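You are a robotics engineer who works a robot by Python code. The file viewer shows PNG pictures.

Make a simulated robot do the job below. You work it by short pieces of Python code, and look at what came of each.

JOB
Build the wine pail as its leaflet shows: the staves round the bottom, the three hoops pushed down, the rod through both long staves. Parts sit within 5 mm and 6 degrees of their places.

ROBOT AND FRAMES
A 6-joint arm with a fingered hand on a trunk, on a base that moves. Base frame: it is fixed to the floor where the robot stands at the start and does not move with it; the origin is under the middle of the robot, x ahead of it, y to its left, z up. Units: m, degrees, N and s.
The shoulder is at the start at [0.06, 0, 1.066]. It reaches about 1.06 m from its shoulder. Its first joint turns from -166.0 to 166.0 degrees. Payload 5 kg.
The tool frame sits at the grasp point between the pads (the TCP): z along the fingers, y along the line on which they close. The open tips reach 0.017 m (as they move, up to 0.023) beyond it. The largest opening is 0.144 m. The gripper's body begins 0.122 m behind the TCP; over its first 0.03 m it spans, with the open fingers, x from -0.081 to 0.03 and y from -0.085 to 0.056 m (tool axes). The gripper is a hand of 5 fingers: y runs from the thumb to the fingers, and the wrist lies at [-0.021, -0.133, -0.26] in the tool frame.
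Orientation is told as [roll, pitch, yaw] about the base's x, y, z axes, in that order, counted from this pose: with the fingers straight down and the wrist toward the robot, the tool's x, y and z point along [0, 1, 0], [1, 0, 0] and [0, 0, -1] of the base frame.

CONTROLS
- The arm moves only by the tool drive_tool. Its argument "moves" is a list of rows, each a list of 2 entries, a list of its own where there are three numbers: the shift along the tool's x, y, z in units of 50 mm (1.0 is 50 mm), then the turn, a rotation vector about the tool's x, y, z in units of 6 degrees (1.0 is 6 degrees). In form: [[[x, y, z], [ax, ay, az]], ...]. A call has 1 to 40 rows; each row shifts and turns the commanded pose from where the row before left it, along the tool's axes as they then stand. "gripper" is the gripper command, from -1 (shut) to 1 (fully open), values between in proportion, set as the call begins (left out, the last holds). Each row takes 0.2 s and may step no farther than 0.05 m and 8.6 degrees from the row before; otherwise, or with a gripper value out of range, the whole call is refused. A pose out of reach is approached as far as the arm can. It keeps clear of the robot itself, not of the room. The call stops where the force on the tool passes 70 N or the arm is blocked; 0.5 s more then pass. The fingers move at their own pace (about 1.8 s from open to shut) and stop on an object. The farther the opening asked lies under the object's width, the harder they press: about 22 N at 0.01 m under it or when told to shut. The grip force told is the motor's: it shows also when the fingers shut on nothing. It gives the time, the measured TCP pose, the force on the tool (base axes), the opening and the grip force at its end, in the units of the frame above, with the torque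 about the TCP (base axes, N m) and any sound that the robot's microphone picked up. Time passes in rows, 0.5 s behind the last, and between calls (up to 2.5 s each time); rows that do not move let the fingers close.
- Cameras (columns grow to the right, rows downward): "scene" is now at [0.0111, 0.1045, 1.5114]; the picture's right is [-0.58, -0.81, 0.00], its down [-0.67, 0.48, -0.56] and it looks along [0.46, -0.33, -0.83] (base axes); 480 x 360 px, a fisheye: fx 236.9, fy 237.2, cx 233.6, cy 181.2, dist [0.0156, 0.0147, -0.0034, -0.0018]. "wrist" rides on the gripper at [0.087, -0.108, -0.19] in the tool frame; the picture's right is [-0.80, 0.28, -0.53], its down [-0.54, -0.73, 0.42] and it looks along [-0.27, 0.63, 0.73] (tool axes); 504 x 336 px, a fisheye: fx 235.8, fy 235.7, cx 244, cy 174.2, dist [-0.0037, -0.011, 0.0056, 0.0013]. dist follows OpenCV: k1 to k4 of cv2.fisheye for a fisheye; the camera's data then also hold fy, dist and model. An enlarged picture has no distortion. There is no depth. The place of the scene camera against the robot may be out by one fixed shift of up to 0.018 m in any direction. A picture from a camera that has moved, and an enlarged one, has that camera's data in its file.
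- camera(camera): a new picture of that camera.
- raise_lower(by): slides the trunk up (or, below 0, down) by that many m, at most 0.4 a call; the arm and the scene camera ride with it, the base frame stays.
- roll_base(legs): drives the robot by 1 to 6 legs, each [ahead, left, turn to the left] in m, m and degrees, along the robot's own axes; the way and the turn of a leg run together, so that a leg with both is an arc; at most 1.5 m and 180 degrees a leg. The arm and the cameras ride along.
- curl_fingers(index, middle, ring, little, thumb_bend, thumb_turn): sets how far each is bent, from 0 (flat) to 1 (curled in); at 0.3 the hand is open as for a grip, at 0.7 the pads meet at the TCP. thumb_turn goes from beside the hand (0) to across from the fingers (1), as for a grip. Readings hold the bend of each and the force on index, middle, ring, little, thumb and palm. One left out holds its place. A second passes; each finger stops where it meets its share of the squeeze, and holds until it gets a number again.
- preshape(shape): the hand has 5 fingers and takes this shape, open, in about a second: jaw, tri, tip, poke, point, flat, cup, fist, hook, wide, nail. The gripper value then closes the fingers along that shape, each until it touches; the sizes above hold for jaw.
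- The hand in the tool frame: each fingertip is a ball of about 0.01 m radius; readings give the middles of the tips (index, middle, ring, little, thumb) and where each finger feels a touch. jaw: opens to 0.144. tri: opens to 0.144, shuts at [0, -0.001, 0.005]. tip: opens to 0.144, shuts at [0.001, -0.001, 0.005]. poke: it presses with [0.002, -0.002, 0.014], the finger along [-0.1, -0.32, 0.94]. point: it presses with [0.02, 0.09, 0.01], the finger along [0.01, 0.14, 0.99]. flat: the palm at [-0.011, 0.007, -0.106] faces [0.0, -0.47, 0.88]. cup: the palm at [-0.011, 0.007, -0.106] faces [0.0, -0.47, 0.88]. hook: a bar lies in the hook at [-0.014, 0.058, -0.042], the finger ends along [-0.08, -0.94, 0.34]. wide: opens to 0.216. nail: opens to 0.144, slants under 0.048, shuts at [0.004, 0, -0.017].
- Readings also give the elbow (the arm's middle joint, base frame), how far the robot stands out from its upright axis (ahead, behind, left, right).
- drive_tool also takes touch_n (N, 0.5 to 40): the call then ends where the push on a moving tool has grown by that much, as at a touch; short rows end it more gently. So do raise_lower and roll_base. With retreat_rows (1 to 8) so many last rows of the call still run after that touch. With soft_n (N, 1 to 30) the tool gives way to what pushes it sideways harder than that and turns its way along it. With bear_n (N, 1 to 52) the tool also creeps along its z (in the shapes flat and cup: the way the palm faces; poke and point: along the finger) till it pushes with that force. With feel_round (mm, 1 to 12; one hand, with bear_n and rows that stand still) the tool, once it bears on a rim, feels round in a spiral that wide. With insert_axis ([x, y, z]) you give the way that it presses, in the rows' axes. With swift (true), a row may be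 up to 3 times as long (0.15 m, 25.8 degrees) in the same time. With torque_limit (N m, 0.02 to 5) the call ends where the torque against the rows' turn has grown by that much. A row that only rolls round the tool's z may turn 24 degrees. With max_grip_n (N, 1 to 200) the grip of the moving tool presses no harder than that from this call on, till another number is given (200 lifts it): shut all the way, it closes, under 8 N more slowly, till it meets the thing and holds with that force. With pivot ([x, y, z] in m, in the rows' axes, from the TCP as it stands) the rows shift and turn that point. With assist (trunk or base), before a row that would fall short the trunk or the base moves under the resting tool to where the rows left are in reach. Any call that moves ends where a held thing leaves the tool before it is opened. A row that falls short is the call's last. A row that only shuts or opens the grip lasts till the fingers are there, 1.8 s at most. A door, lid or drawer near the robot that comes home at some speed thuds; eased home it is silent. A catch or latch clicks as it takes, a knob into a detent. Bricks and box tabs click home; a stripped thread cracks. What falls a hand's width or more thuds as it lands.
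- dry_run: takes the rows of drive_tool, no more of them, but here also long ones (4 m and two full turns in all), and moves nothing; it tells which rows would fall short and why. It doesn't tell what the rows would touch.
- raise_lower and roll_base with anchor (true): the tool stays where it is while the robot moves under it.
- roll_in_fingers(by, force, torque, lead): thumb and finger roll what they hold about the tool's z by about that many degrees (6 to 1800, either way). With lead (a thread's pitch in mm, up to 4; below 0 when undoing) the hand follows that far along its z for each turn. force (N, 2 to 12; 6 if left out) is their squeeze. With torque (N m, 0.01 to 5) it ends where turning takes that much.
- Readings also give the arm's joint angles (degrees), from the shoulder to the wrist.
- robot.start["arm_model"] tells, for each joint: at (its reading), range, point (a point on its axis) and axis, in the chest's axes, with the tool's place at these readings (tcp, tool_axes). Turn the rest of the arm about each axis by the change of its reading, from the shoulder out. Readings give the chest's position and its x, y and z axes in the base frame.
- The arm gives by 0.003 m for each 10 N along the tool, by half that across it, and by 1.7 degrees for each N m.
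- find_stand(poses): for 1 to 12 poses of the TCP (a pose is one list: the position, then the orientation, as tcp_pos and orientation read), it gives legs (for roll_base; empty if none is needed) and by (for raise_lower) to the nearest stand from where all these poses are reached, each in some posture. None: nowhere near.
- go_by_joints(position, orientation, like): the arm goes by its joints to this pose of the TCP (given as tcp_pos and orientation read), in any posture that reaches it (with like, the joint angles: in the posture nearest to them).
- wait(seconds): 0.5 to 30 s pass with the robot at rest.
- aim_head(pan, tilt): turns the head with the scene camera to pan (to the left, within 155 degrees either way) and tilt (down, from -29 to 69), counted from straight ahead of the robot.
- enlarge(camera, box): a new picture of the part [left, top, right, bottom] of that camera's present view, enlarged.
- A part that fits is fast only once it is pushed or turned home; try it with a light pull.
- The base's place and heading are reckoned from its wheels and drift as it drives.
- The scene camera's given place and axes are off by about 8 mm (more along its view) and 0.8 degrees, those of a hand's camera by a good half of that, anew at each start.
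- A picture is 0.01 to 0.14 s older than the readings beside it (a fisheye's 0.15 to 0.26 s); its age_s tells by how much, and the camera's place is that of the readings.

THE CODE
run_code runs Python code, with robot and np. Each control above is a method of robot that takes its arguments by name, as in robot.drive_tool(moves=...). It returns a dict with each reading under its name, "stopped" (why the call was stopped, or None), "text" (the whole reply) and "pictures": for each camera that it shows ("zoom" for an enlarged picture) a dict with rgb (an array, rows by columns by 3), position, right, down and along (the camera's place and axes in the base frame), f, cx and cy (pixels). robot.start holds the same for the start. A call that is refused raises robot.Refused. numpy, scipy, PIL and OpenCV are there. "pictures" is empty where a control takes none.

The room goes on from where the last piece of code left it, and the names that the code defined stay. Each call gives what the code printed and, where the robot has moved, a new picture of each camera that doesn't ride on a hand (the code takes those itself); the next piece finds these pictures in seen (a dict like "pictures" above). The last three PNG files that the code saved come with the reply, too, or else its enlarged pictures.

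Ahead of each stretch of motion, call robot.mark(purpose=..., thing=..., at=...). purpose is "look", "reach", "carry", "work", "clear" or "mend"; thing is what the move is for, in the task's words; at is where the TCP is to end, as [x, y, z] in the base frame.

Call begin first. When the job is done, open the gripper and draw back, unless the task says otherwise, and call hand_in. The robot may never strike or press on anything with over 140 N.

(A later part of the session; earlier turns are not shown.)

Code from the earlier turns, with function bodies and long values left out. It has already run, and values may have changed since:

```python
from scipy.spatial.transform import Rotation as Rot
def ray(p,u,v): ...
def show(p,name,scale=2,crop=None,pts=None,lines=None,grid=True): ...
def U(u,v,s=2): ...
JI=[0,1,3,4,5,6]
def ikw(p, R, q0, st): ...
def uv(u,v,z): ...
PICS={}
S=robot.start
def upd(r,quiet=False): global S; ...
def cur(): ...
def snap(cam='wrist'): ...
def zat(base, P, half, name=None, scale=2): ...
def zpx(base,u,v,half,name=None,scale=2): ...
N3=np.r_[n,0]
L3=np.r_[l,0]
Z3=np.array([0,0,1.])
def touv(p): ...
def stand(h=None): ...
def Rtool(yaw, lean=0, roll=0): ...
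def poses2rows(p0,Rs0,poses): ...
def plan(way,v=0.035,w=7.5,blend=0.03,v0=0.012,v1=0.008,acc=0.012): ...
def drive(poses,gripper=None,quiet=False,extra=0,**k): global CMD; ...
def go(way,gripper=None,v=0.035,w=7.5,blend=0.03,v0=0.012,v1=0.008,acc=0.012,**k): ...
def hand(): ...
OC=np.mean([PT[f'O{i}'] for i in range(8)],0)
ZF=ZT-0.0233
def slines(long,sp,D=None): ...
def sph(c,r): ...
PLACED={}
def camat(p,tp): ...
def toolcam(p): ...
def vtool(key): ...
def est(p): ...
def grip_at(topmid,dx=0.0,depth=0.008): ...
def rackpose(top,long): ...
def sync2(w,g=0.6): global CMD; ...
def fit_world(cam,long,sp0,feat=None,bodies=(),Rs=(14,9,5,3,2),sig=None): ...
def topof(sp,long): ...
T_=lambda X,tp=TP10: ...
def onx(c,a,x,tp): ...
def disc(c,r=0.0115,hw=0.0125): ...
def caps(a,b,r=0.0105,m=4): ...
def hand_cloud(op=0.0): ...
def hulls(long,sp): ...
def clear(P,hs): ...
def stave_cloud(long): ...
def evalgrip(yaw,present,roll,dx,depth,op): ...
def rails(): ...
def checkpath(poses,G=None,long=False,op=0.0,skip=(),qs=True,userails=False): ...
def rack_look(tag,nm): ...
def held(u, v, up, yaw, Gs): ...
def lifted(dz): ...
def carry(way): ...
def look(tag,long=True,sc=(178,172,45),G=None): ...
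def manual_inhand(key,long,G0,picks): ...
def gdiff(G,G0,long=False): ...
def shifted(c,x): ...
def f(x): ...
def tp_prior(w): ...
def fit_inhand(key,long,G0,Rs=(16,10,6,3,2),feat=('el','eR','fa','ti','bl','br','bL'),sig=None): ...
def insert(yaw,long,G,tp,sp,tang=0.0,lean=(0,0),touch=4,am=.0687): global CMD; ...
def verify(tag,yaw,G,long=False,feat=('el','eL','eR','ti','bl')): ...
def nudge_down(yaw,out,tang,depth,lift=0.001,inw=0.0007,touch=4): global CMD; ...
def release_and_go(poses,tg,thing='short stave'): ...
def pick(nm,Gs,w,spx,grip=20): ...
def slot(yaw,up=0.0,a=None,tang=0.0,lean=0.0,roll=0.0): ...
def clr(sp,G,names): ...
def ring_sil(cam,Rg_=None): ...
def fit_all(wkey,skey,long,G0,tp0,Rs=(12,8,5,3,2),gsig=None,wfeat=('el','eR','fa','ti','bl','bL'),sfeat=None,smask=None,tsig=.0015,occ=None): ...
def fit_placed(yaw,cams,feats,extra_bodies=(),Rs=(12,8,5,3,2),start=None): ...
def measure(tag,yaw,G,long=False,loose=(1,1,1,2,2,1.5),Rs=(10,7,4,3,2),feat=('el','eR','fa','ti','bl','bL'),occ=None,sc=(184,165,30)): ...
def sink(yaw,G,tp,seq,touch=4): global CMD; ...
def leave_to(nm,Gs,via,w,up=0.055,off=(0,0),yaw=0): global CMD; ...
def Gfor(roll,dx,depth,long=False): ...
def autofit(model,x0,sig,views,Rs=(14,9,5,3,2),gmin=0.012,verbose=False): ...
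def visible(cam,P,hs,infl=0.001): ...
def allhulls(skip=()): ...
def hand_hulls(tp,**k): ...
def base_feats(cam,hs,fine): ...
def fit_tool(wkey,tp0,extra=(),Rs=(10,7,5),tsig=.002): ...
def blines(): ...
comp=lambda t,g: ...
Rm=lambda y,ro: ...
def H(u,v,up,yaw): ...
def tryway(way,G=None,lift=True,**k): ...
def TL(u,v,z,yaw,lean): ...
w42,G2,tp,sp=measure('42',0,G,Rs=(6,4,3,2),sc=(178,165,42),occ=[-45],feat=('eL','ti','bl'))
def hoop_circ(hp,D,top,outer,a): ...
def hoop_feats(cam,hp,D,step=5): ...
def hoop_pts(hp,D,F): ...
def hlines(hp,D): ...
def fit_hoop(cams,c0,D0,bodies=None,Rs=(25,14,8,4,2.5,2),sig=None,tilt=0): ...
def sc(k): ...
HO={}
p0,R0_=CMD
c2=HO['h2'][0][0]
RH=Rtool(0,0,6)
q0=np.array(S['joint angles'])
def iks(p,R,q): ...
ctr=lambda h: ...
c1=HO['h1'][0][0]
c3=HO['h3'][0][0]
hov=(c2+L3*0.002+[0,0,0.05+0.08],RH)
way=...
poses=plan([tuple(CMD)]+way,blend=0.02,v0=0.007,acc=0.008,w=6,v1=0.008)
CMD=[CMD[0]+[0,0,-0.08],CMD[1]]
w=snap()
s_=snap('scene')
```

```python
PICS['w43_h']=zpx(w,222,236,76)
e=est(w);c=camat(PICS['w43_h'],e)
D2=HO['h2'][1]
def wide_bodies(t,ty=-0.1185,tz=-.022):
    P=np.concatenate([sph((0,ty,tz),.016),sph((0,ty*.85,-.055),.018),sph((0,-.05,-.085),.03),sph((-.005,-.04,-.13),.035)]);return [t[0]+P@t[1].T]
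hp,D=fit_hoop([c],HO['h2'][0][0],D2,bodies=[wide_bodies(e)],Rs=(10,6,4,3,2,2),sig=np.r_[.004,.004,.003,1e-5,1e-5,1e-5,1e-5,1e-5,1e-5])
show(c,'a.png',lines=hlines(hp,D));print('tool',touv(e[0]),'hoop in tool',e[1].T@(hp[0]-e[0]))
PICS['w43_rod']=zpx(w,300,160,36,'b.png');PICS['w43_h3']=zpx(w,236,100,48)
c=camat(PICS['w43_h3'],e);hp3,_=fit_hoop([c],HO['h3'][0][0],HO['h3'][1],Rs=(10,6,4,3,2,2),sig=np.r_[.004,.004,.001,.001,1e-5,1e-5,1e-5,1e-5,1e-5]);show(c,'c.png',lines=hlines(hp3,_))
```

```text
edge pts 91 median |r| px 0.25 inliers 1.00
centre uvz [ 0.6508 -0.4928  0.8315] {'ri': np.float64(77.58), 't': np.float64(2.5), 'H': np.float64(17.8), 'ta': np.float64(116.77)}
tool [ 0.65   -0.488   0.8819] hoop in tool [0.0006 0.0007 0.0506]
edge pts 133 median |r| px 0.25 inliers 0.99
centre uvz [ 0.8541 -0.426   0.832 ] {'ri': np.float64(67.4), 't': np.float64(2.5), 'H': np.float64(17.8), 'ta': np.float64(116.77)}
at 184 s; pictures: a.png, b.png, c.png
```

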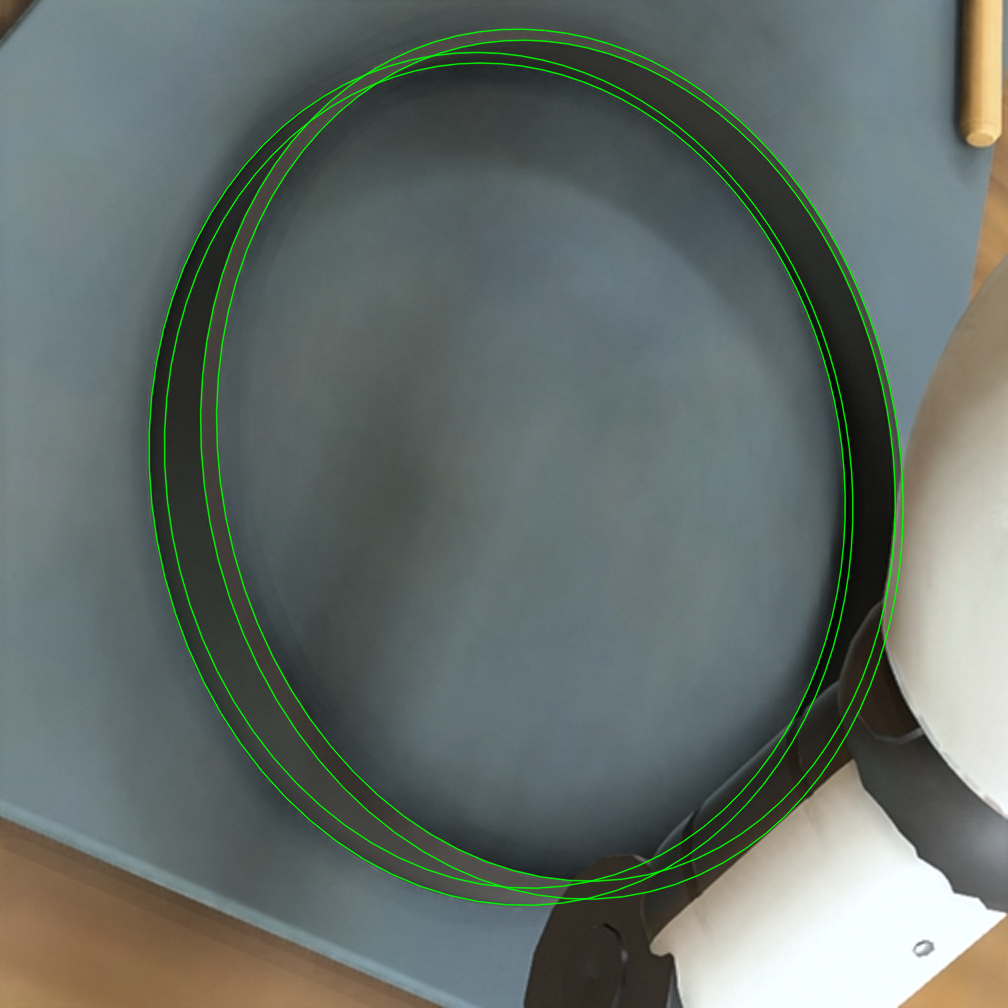

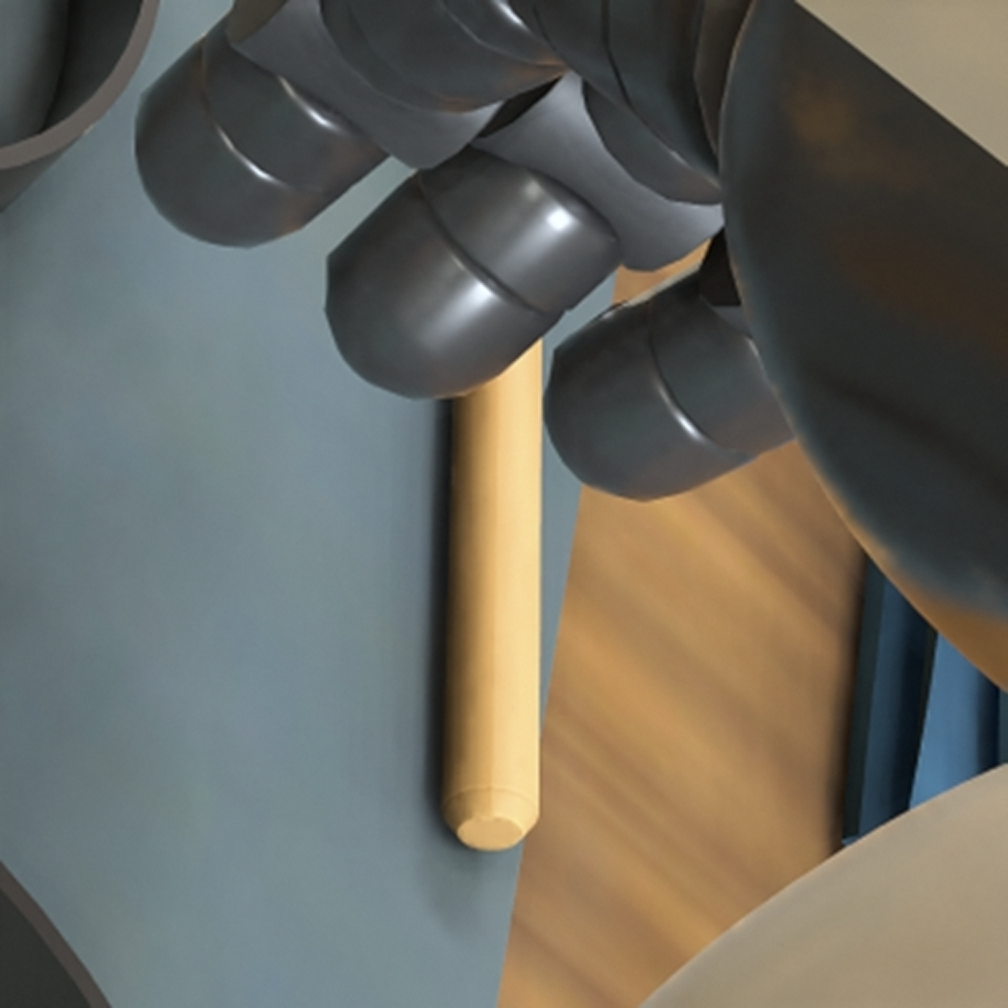

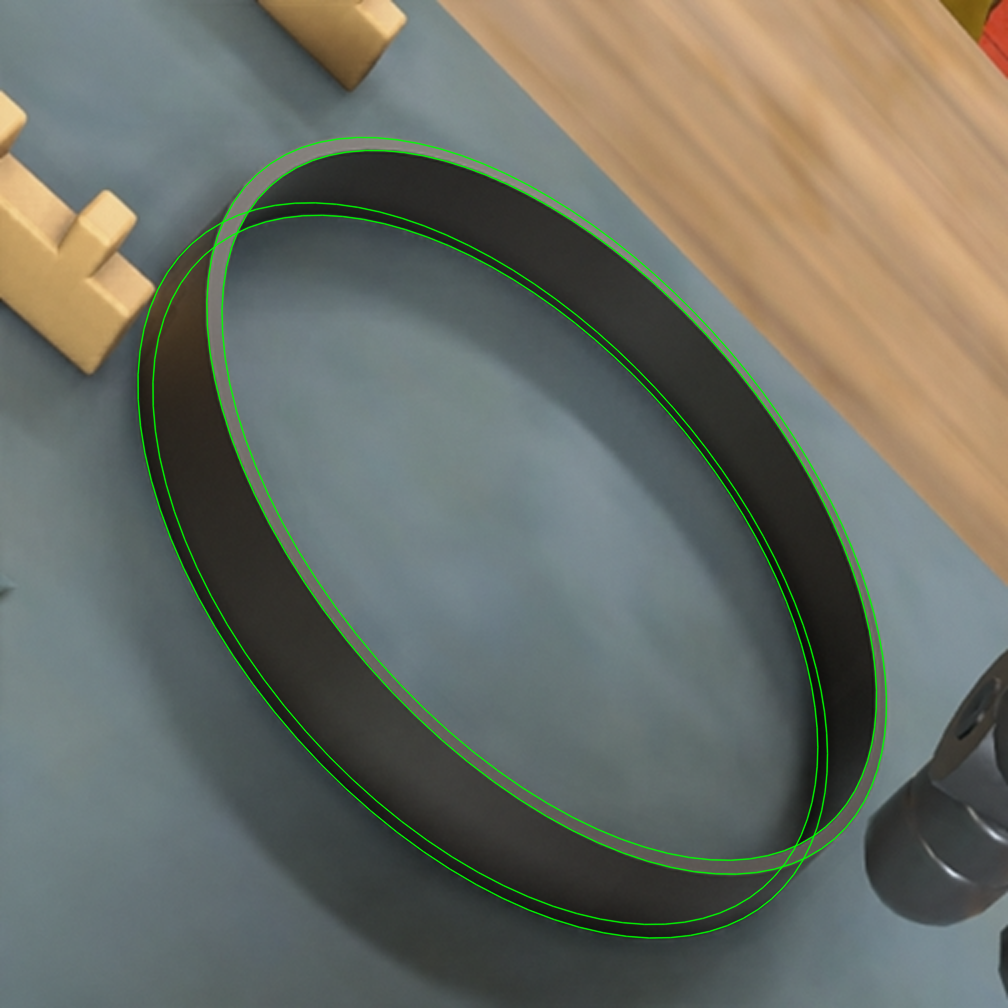

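```python
CMD=[e[0].copy(),e[1]]
tg=(hp[0]+L3*0.002+[0,0,0.0125],RH)
robot.mark(purpose='reach',thing='large hoop',at=list(map(float,tg[0])))
r=go([tg],gripper=0.68,v=0.014,v0=0.008,v1=0.004,acc=0.006);hand()
p,R=cur();print([touv(p+R@np.array(x)) for x in S['fingertips']])
w=snap();PICS['w44']=w;show(w,'a.png')
```

```text
{'stopped': None, 'clock': 185.6, 'tcp_pos': [0.5432, -0.6078, 0.8433], 'orientation': [-5.9, -0.1, -11.3], 'contact_force': [-0.1, -0.8, -0.2], 'wrist_torque': [0.01, 0.03, 0.03], 'gripper_width': 0.1805, 'finger_force': 0.1, 'joint angles': [39.5, 4.6, 0.0, 124.0, 39.6, 30.0, -87.8], 'chest position': [0.0942, -0.2428, 0.9787]}
   joints allow a turn about the tool's z of : [10.0, -90.0]
rows 5 uvz [ 0.6509 -0.4907  0.8433] err mm [ 0.1019  0.0272 -0.7077] deg [ 0.0786 -0.1176 -0.0999]
{'shape': 'wide', 'bend': [0.23, 0.23, 0.22, 0.13, 0.0, 1.0], 'finger forces': [0.0, 0.0, 0.1, 0.0, 0.0, 0.0], 'fingertips': [[0.0086, 0.1008, -0.008], [-0.0151, 0.1012, -0.0072], [-0.039, 0.1005, -0.0119], [-0.0619, 0.0975, -0.0402], [0.0008, -0.1008, -0.0096]], 'gripper_width': 0.1805, 'finger_force': 0.1}
[array([ 0.7517, -0.4815,  0.8505]), array([ 0.7521, -0.5052,  0.8522]), array([ 0.7513, -0.5285,  0.8593]), array([ 0.7482, -0.5483,  0.8898]), array([ 0.5501, -0.4888,  0.8526])]
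at 186 s; pictures: scene, a.png
```

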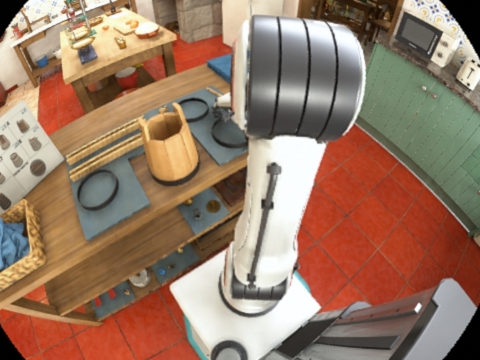

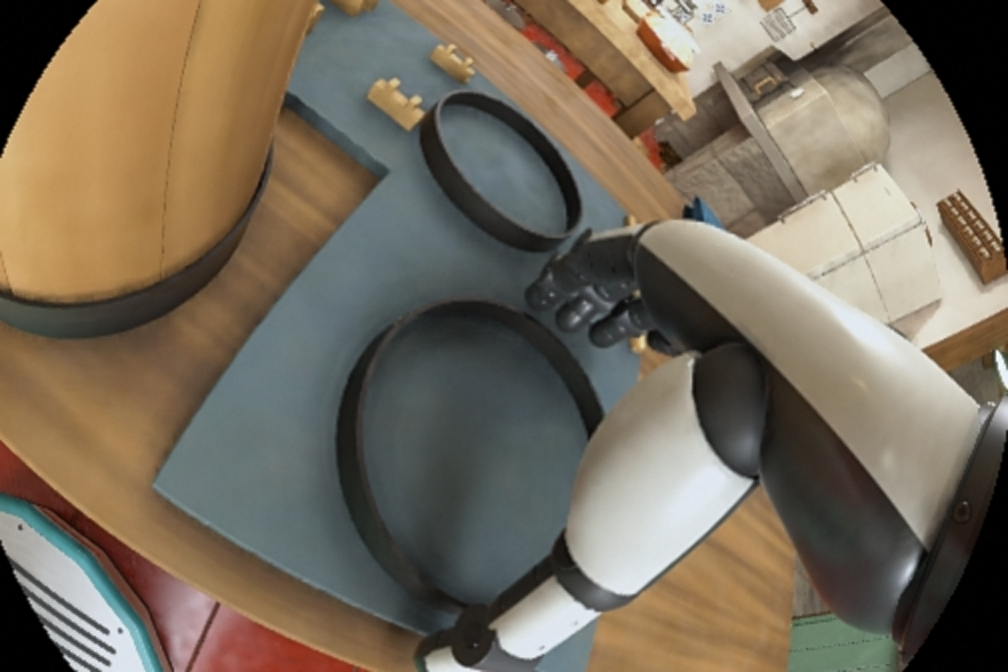

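```python
r=drive([],gripper=0.385,extra=2,max_grip_n=20);hand();print(S.get('touch'))
w=snap();PICS['w45']=w;PICS['w45_h']=zpx(w,240,232,84)
c=toolcam(PICS['w45_h']);T0=(np.zeros(3),np.eye(3));e=est(w)
g0=(e[1].T@(hp[0]-e[0]),e[1].T)
GH,_=fit_hoop([c],g0,D2,bodies=[wide_bodies(T0,-.09,0)],Rs=(8,6,4,3,2,2),sig=np.r_[.002,.002,.002,1e-5,1e-5,1e-5,1e-5,.02,.02])
print(g0[0],GH[0],np.degrees(Rot.from_matrix(GH[1]@g0[1].T).as_rotvec()));show(c,'a.png',lines=hlines(GH,D2))
```

```text
{'stopped': None, 'clock': 187.3, 'tcp_pos': [0.5416, -0.6075, 0.8455], 'orientation': [-6.1, -0.1, -11.3], 'contact_force': [-0.6, -0.3, 5.6], 'wrist_torque': [-0.02, -0.05, -0.05], 'gripper_width': 0.1568, 'finger_force': 15.6, 'joint angles': [39.5, 4.4, 0.0, 123.7, 38.6, 30.3, -87.1], 'chest position': [0.0939, -0.2426, 0.9787]}
   mean force : [-0.98, 0.36, 3.59]
   touch : [[0.0086, 0.0784, -0.0061], [-0.0155, 0.0794, 0.0047], [-0.0354, 0.0723, 0.0012], None, [-0.0004, -0.0809, -0.0007]]
   joints allow a turn about the tool's z of : [10.0, -90.0]
rows 2 uvz [ 0.6493 -0.4907  0.8455] err mm [-1.4981  0.3272  1.4923] deg [-0.1176 -0.0786 -0.1001]
{'shape': 'wide', 'bend': [0.28, 0.28, 0.31, 0.31, 0.2, 0.97], 'finger forces': [13.3, 5.2, 1.2, 0.0, 20.7, 0.1], 'fingertips': [[0.0087, 0.0873, 0.0021], [-0.0158, 0.0868, 0.0029], [-0.039, 0.0796, 0.0007], [-0.0604, 0.0788, -0.0262], [0.0013, -0.0883, -0.0007]], 'gripper_width': 0.1568, 'finger_force': 15.6}
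[[0.0086, 0.0784, -0.0061], [-0.0155, 0.0794, 0.0047], [-0.0354, 0.0723, 0.0012], None, [-0.0004, -0.0809, -0.0007]]
edge pts 74 median |r| px 0.02 inliers 0.99
centre uvz [-0.0003  0.0003  0.014 ] {'ri': np.float64(77.58), 't': np.float64(2.5), 'H': np.float64(17.8), 'ta': np.float64(116.77)}
[-0.0006  0.0002  0.0141] [-0.0002  0.0003  0.014 ] [-0.0261  0.1814  0.    ]
at 187 s; pictures: scene, a.png
```

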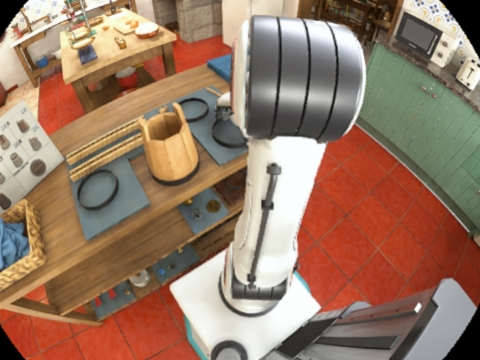

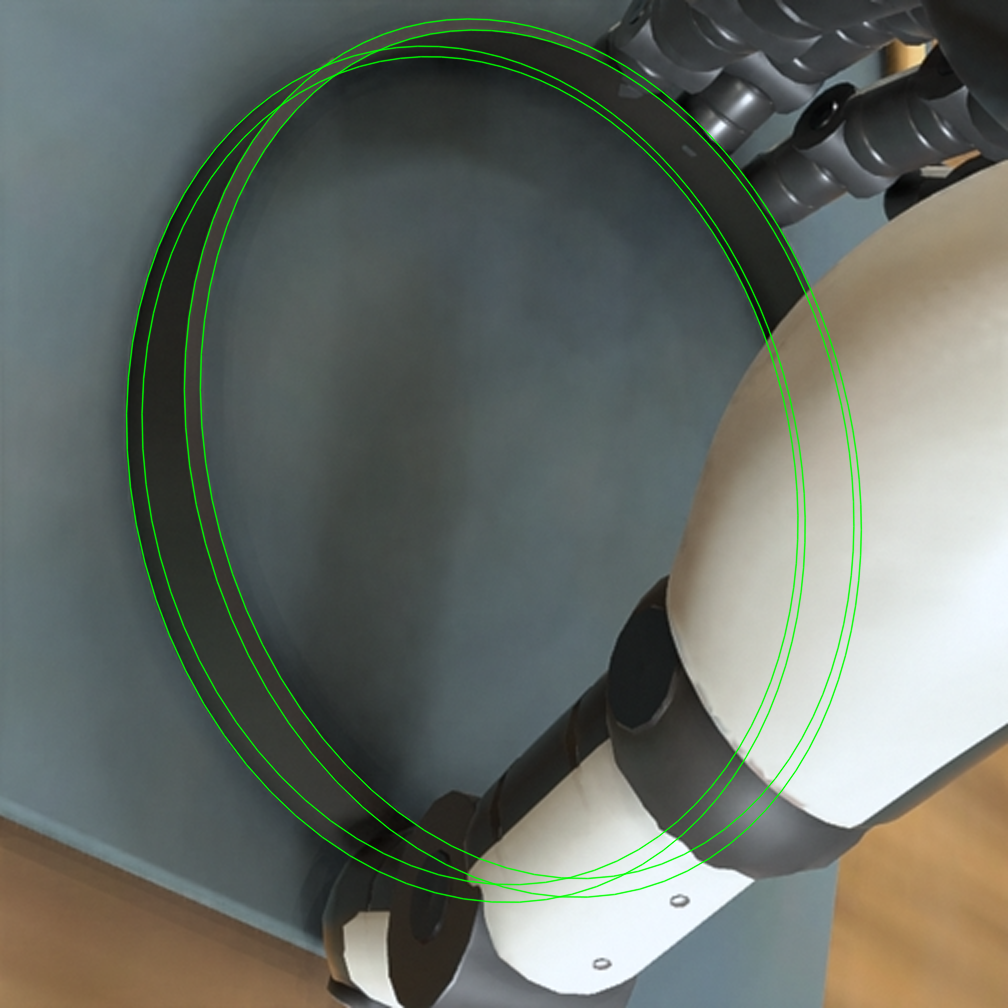

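```python
sync2(w)
def hoop_at(h,GHx,R=None,du=0,dv=0):
    # tool pose that puts the hoop's bottom plane at height h over the groove's floor, centred
    R=RH if R is None else R
    return np.r_[OC[:2],ZF+h]+N3*du+L3*dv-R@GHx[0],R
p0=CMD[0].copy()
end=hoop_at(.224,GH)
way=[(p0+[0,0,.03],RH),(p0+L3*.015+[0,0,.16],RH),(p0+L3*.055+[0,0,.24],RH),(end[0]-L3*.01+[0,0,.018],RH),end]
poses=plan([tuple(CMD)]+way,v=0.032,blend=0.04,v0=0.005,acc=0.006,v1=0.005)
a_=np.radians(np.arange(0,360,4));Pc=np.concatenate([hoop_circ(GH,D2,t,o,a_) for t in(0,1) for o in (0,1)])
hs=sum([hulls(*v) for v in PLACED.values()],[])
print(len(poses),[round(float(clear(t[0]+Pc@t[1].T,hs))*1000) for t in poses])
t_=robot.dry_run(moves=poses2rows(CMD[0],CMD[1],poses))['text'].split('\n')[0][:200];print(t_);assert t_.startswith('every')
assert min(clear(t[0]+Pc@t[1].T,hs) for t in poses)>0.009
robot.mark(purpose='carry',thing='large hoop',at=list(map(float,hoop_at(.11,GH)[0])))
r=drive(poses,extra=1);hand();print(S.get('touch'))
w=snap();PICS['w46']=w;PICS['w46_h']=zpx(w,230,232,92)
c=toolcam(PICS['w46_h'])
GH2,_=fit_hoop([c],GH,D2,bodies=[wide_bodies(T0,-.09,0)],Rs=(8,6,4,3,2,2),sig=np.r_[.002,.002,.002,1e-5,1e-5,1e-5,1e-5,.04,.04])
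print(GH2[0],np.degrees(Rot.from_matrix(GH2[1]@GH[1].T).as_rotvec()))
e=est(w);hw=comp(e,GH2);print('hoop',touv(hw[0]-OC),'tilt',np.degrees(touv(hw[1][:,2])))
show(camat(PICS['w46_h'],e),'a.png',lines=hlines(hw,D2)+blines()+slines(*PLACED[-90]))
s_=snap('scene');PICS['s46']=s_;PICS['s46_p']=zat(s_,ctr(.17),56);show(sc('s46_p'),'b.png',lines=hlines(hw,D2))
```

```text
19 [62, 64, 64, 62, 60, 64, 63, 59, 53, 58, 33, 30, 30, 32, 29, 26, 22, 17, 19]
every row is in reach
{'stopped': None, 'clock': 192.5, 'tcp_pos': [0.5902, -0.3666, 1.0635], 'orientation': [-5.9, 0.0, -11.0], 'contact_force': [0.6, 0.0, -0.4], 'wrist_torque': [-0.02, 0.02, 0.01], 'gripper_width': 0.1591, 'finger_force': 19.6, 'joint angles': [3.6, -21.6, 0.0, 116.8, -17.8, 55.3, -19.3], 'chest position': [0.0943, -0.2408, 0.9792]}
   touch : [[0.0081, 0.0764, -0.0043], [-0.0138, 0.0775, 0.0041], [-0.0352, 0.0709, 0.0013], None, [-0.0013, -0.0823, -0.0017]]
   joints allow a turn about the tool's z of : [140.0, -110.0]
rows 20 uvz [ 0.6502 -0.245   1.0635] err mm [-1.6545  0.0404 -0.7538] deg [ 0.0981 -0.0193  0.2   ]
{'shape': 'wide', 'bend': [0.3, 0.29, 0.32, 0.31, 0.11, 0.97], 'finger forces': [12.3, 4.1, 0.6, 0.1, 16.5, 0.0], 'fingertips': [[0.0095, 0.0847, 0.0025], [-0.0155, 0.0846, 0.0029], [-0.0386, 0.0791, 0.0008], [-0.0604, 0.0788, -0.0262], [-0.0008, -0.0912, -0.0028]], 'gripper_width': 0.1591, 'finger_force': 19.6}
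[[0.0081, 0.0764, -0.0043], [-0.0138, 0.0775, 0.0041], [-0.0352, 0.0709, 0.0013], None, [-0.0013, -0.0823, -0.0017]]
edge pts 73 median |r| px 0.23 inliers 1.00
centre uvz [-0.0006 -0.0025  0.0142] {'ri': np.float64(77.58), 't': np.float64(2.5), 'H': np.float64(17.8), 'ta': np.float64(116.77)}
[-0.0011 -0.0023  0.0142] [0.7024 0.1098 0.    ]
hoop [-0.0045 -0.0014  0.1996] tilt [ 0.758  -0.4897 57.2887]
at 193 s; pictures: scene, a.png, b.png
```

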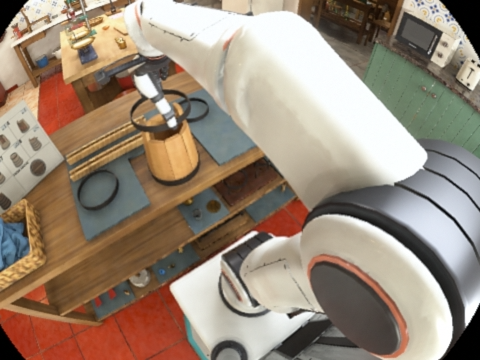

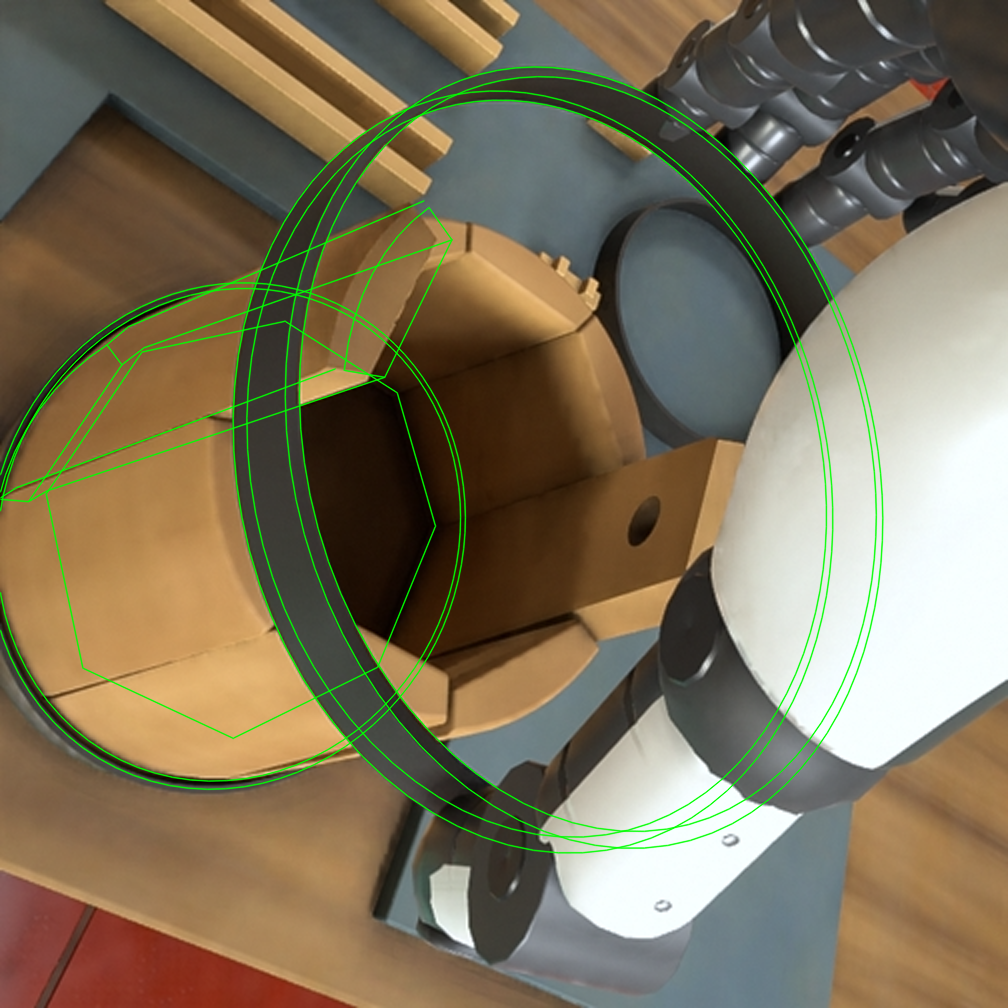

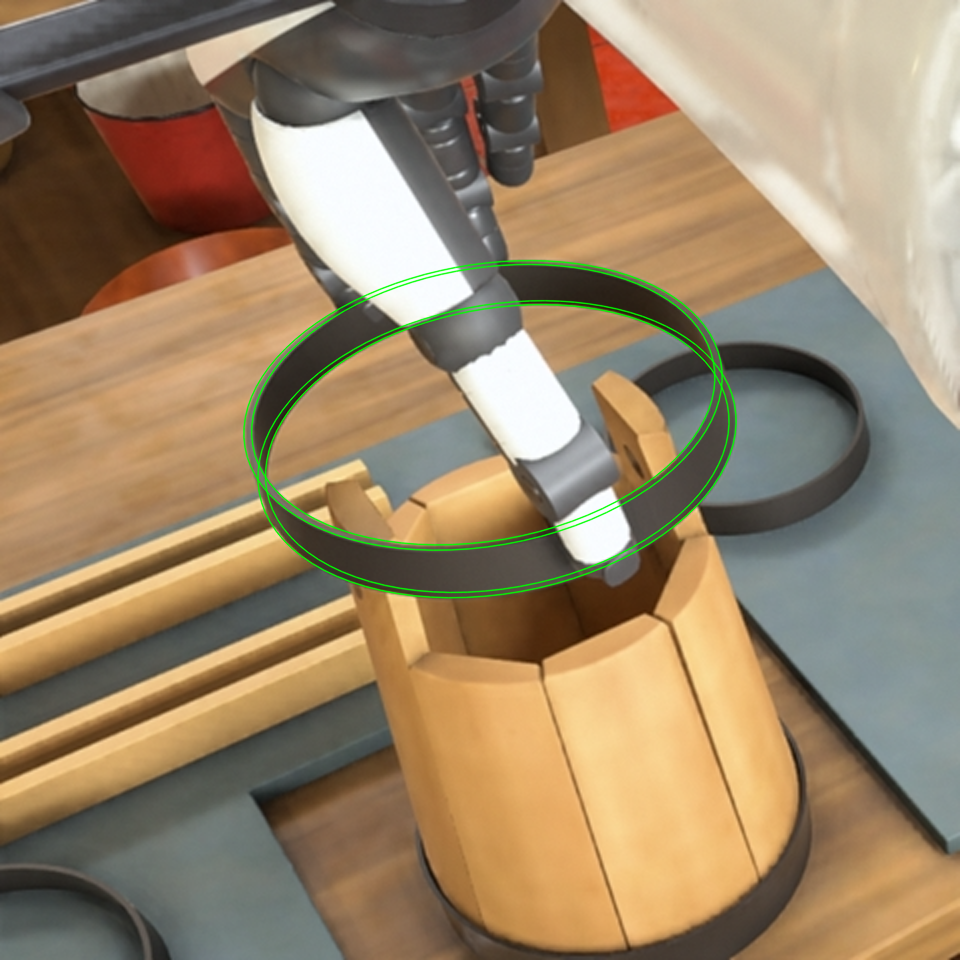

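```python
GH=GH2
c=toolcam(PICS['w46_h'])
def onx(c,u,v,x):
    o,d=ray(c,*U(u,v));return (o+d*(x-o[0])/d[0]).round(4)
for nm,u,v,x in [('IP',505,865,.011),('MCP',685,635,.013),('th in1',545,770,.003),('th in2',610,700,.003),('th in3',665,620,.003),('th in4',712,550,.003),('th in5',730,470,.003),('th in6',775,370,.003),('th in7',860,270,.003),('th in8',1000,185,.003),('ring DIP',845,140,-.027),('idx DIP',680,70,.021)]:
    print(nm,onx(c,u,v,x))
cw=toolcam(PICS['w46']);show(PICS['w46'],'a.png')
PICS['w46_pl']=zpx(w,340,160,80,'b.png')
PICS['s46_hand']=zat(s_,cur()[0]+[0,0,.09],52,'c.png')
```

```text
IP [ 0.011  -0.0911 -0.0298]
MCP [ 0.013  -0.0633 -0.0638]
th in1 [ 0.003  -0.0763 -0.0185]
th in2 [ 0.003  -0.0663 -0.0325]
th in3 [ 0.003  -0.055  -0.0424]
th in4 [ 0.003  -0.0451 -0.0507]
th in5 [ 0.003  -0.0316 -0.0508]
th in6 [ 0.003  -0.0147 -0.0574]
th in7 [ 0.003  -0.0013 -0.0749]
th in8 [ 0.003   0.0021 -0.1025]
ring DIP [-0.027   0.0825 -0.0247]
idx DIP [ 0.021   0.0725 -0.0199]
at 193 s; pictures: a.png, b.png, c.png
```

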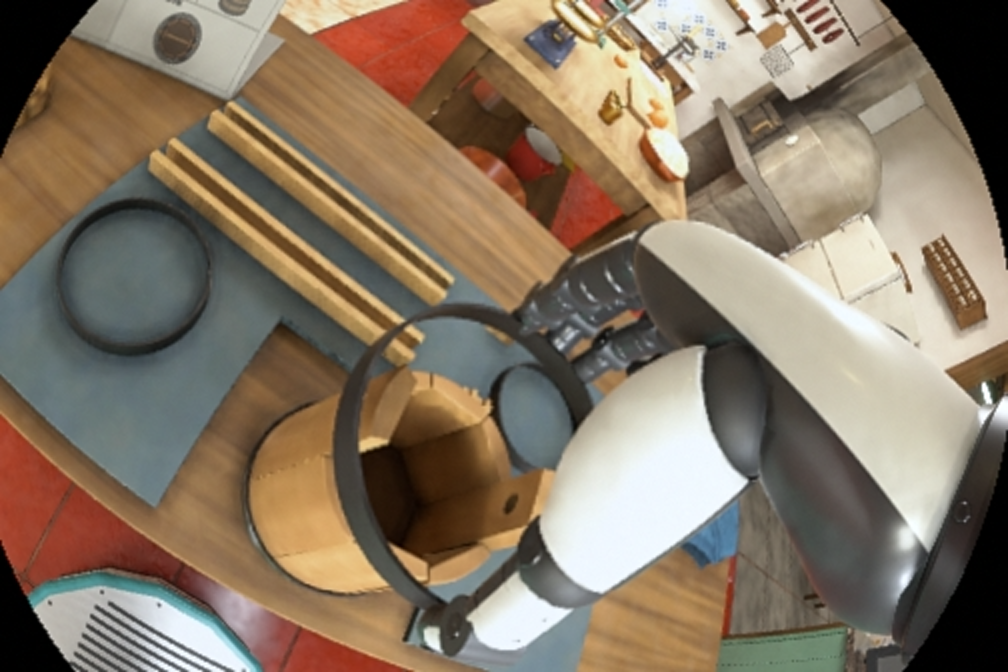

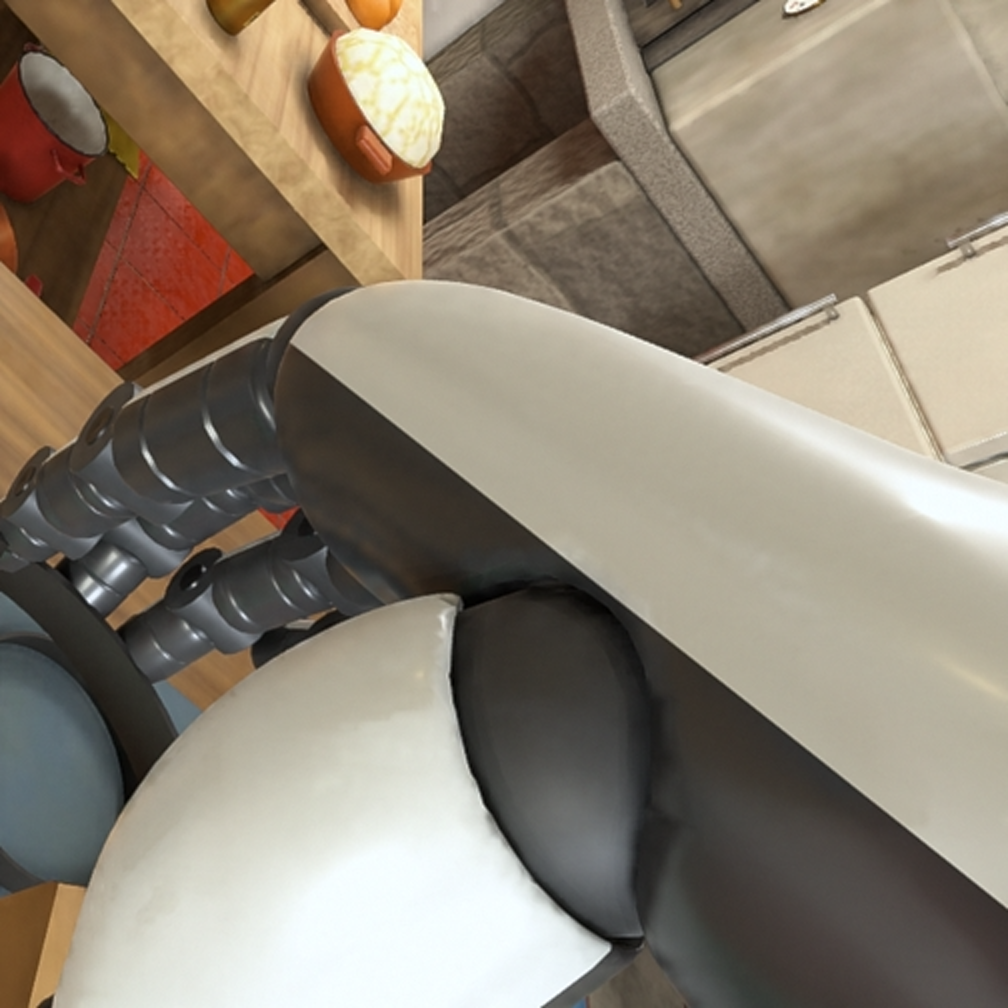

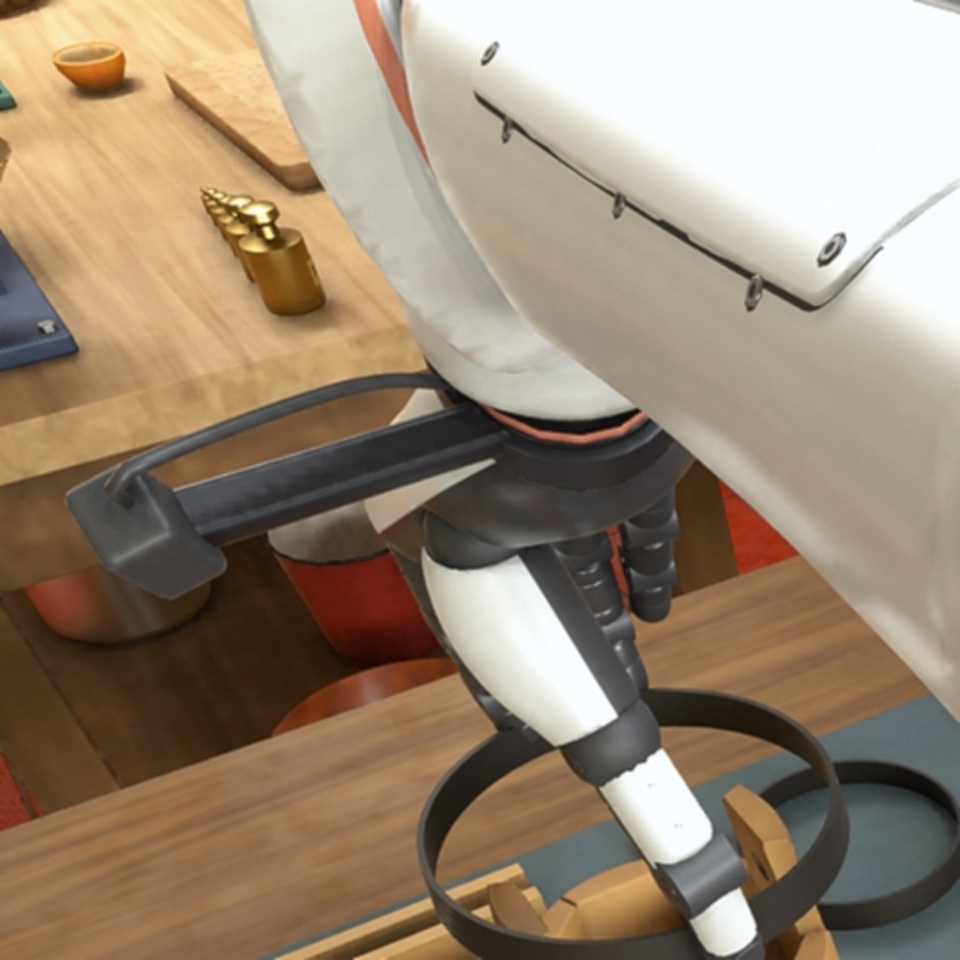

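```python
CMD=[e[0].copy(),e[1]]
Rl=Rot.from_rotvec(0.6*np.cross(hw[1][:,2],Z3)).as_matrix()@e[1]
way=[hoop_at(.205,GH,Rl),hoop_at(.119,GH,Rl,du=-0.0005)]
r=go(way,v=0.022,blend=0.01,v0=0.008,acc=0.006,v1=0.003);hand();print(S.get('touch'))
w=snap();PICS['w47']=w;show(w,'a.png');s_=snap('scene');PICS['s47']=s_;PICS['s47_p']=zat(s_,ctr(.12),52,'b.png')
PICS['w47_h']=zpx(w,230,232,92,'c.png')
```

```text
{'stopped': None, 'clock': 194.6, 'tcp_pos': [0.5951, -0.3651, 0.9583], 'orientation': [-6.3, -0.3, -11.1], 'contact_force': [-0.7, -0.1, -1.3], 'wrist_torque': [0.02, 0.0, 0.01], 'gripper_width': 0.1578, 'finger_force': 17.6, 'joint angles': [2.7, -18.8, 0.0, 129.5, -15.2, 36.8, -10.8], 'chest position': [0.0944, -0.2408, 0.9792]}
   touch : [[0.0081, 0.0765, -0.0041], [-0.016, 0.0768, 0.0037], [-0.0349, 0.0715, 0.0009], None, [-0.0017, -0.0837, -0.0017]]
   joints allow a turn about the tool's z of : [0.0, 0.0]
rows 8 uvz [ 0.6547 -0.2426  0.9583] err mm [ 1.0374  1.0151 -1.0249] deg [-0.0523  0.1837 -0.1031]
{'shape': 'wide', 'bend': [0.29, 0.29, 0.32, 0.31, 0.11, 0.97], 'finger forces': [10.5, 3.6, 1.3, 0.0, 15.2, 0.0], 'fingertips': [[0.0095, 0.0847, 0.0025], [-0.0158, 0.0853, 0.0046], [-0.0387, 0.0784, 0.001], [-0.0604, 0.0788, -0.0262], [-0.0008, -0.0912, -0.0028]], 'gripper_width': 0.1578, 'finger_force': 17.6}
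[[0.0081, 0.0765, -0.0041], [-0.016, 0.0768, 0.0037], [-0.0349, 0.0715, 0.0009], None, [-0.0017, -0.0837, -0.0017]]
at 195 s; pictures: scene, a.png, b.png, c.png
```

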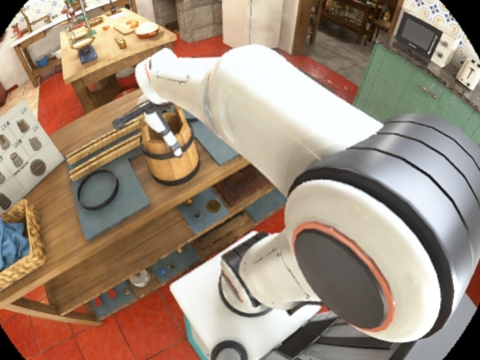

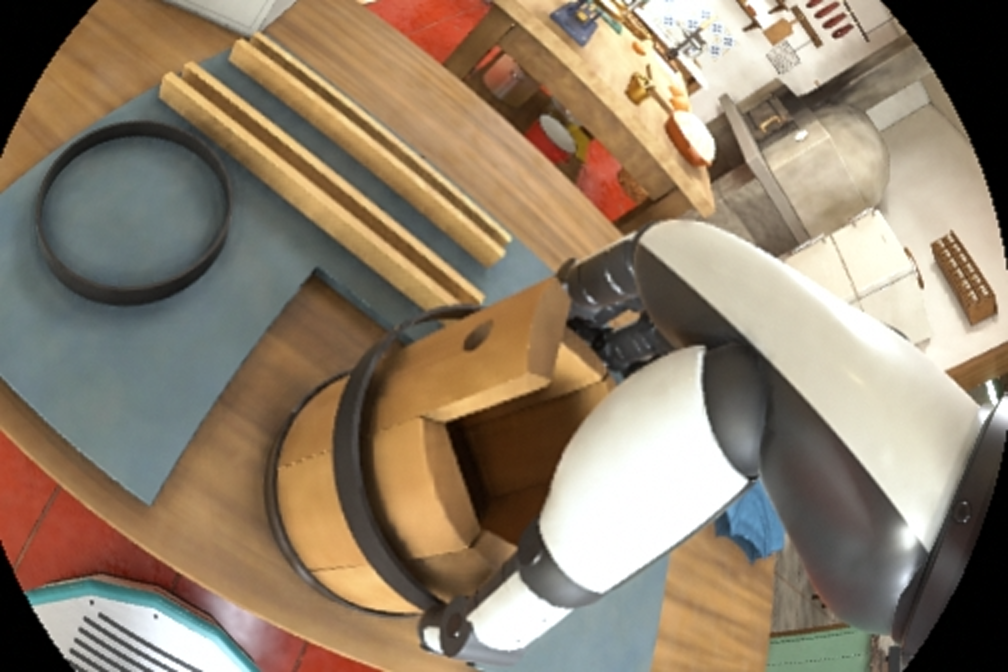

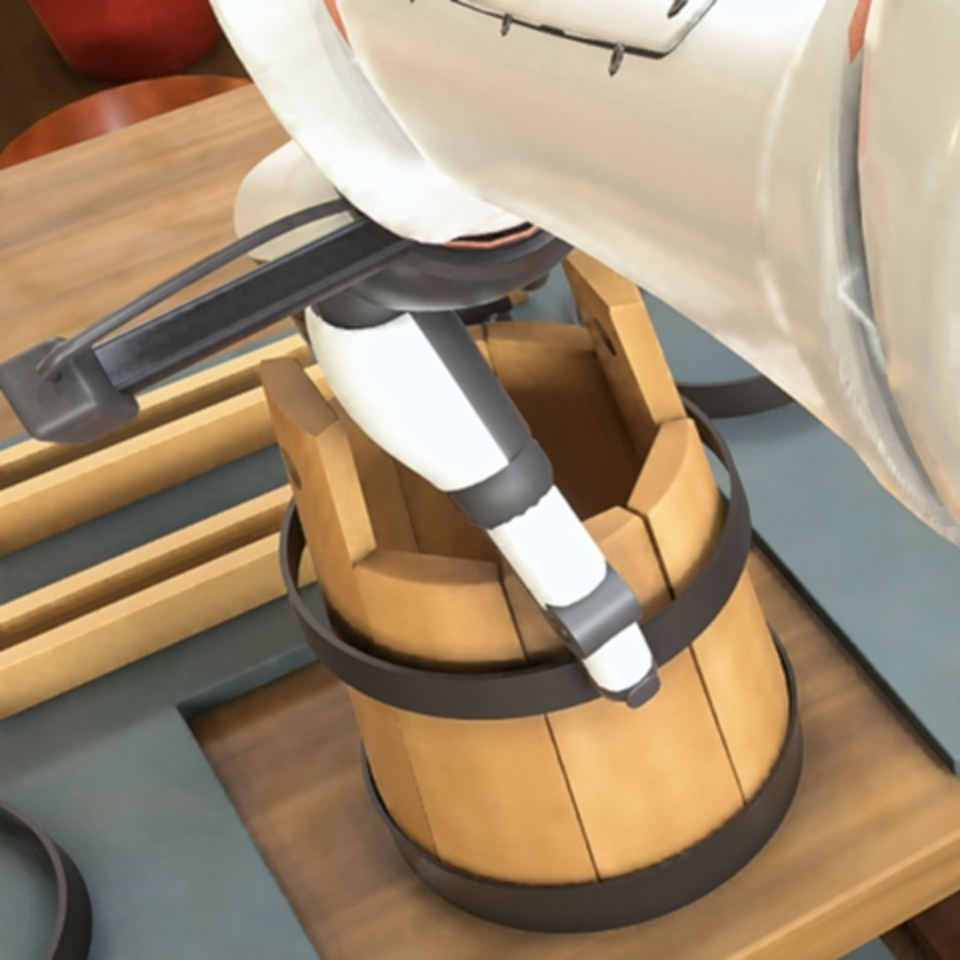

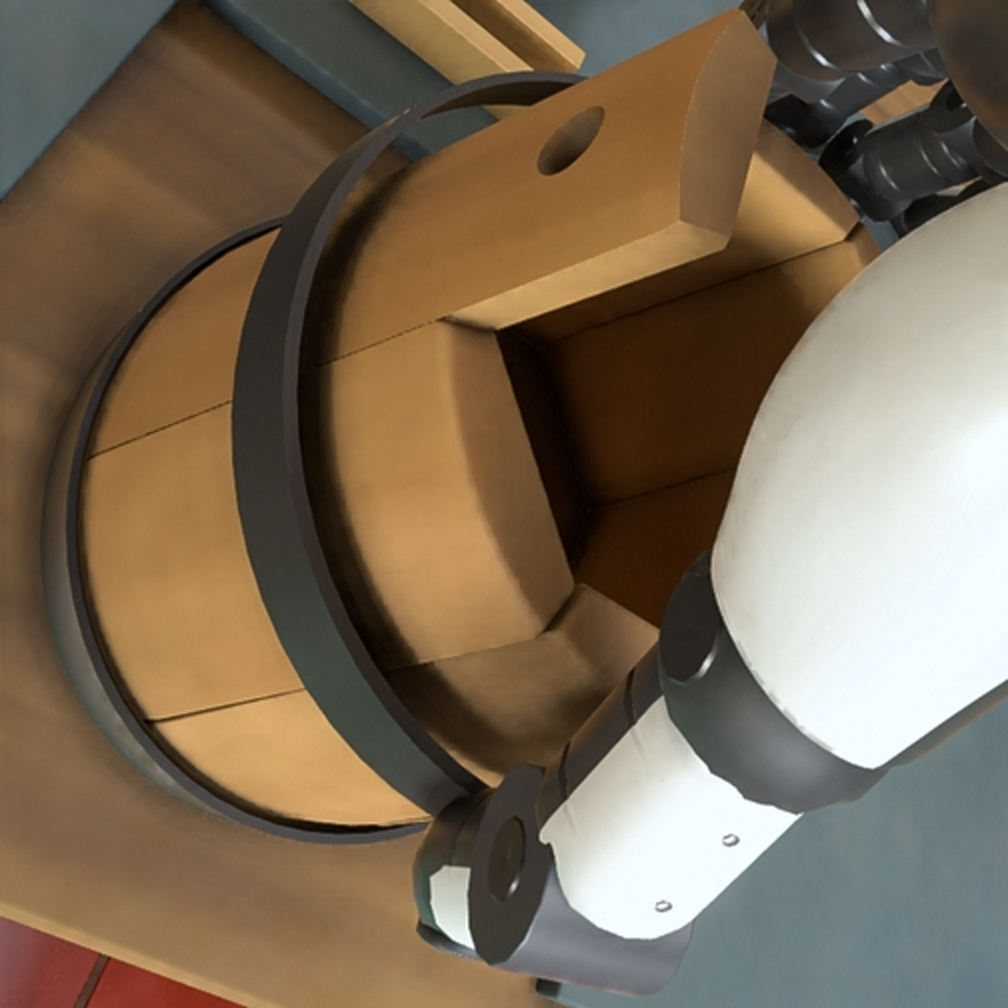

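```python
robot.mark(purpose='work',thing='large hoop',at=list(map(float,CMD[0])))
r=drive([],gripper=0.66,extra=2);hand();print(r['text'][-300:])
w=snap();PICS['w48']=w;s_=snap('scene');PICS['s48']=s_;PICS['s48_p']=zat(s_,ctr(.10),48,'b.png')
PICS['w48_h']=zpx(w,200,240,76,'a.png')
```

```text
{'stopped': None, 'clock': 196.0, 'tcp_pos': [0.5948, -0.3655, 0.958], 'orientation': [-6.4, -0.3, -11.0], 'contact_force': [0.4, -0.3, 0.5], 'wrist_torque': [0.02, 0.03, 0.01], 'gripper_width': 0.1787, 'finger_force': 0.1, 'joint angles': [2.8, -18.8, 0.0, 129.6, -15.1, 36.7, -10.9], 'chest position': [0.0943, -0.2408, 0.9792]}
   mean force : [0.22, -0.01, -0.26]
   joints allow a turn about the tool's z of : [0.0, 0.0]
rows 2 uvz [ 0.6545 -0.243   0.958 ] err mm [ 0.7374  0.6151 -1.3249] deg [-0.1506  0.2027 -0.0038]
{'shape': 'wide', 'bend': [0.24, 0.24, 0.22, 0.15, 0.0, 1.0], 'finger forces': [0.0, 0.0, 0.2, 0.0, 0.1, 0.0], 'fingertips': [[0.0097, 0.0996, -0.0063], [-0.017, 0.0997, -0.0058], [-0.0392, 0.1002, -0.0114], [-0.0615, 0.0965, -0.0391], [0.0001, -0.0998, -0.0079]], 'gripper_width': 0.1787, 'finger_force': 0.1}
.0, 0.0]
trunk travel left (down, up): [-0.389, 0.201]
robot x, y, heading: [0.0936, -0.2425, -11.6]
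stands out: [0.637, 0.319, 0.319, 0.319]
chest position: [0.0943, -0.2408, 0.9792]
chest axes: [[0.98, -0.1989, -0.0003], [0.1989, 0.98, -0.0004], [0.0004, 0.0003, 1.0]]
head pan, tilt: [-35.8, 55.7]
at 196 s; pictures: scene, b.png, a.png
```

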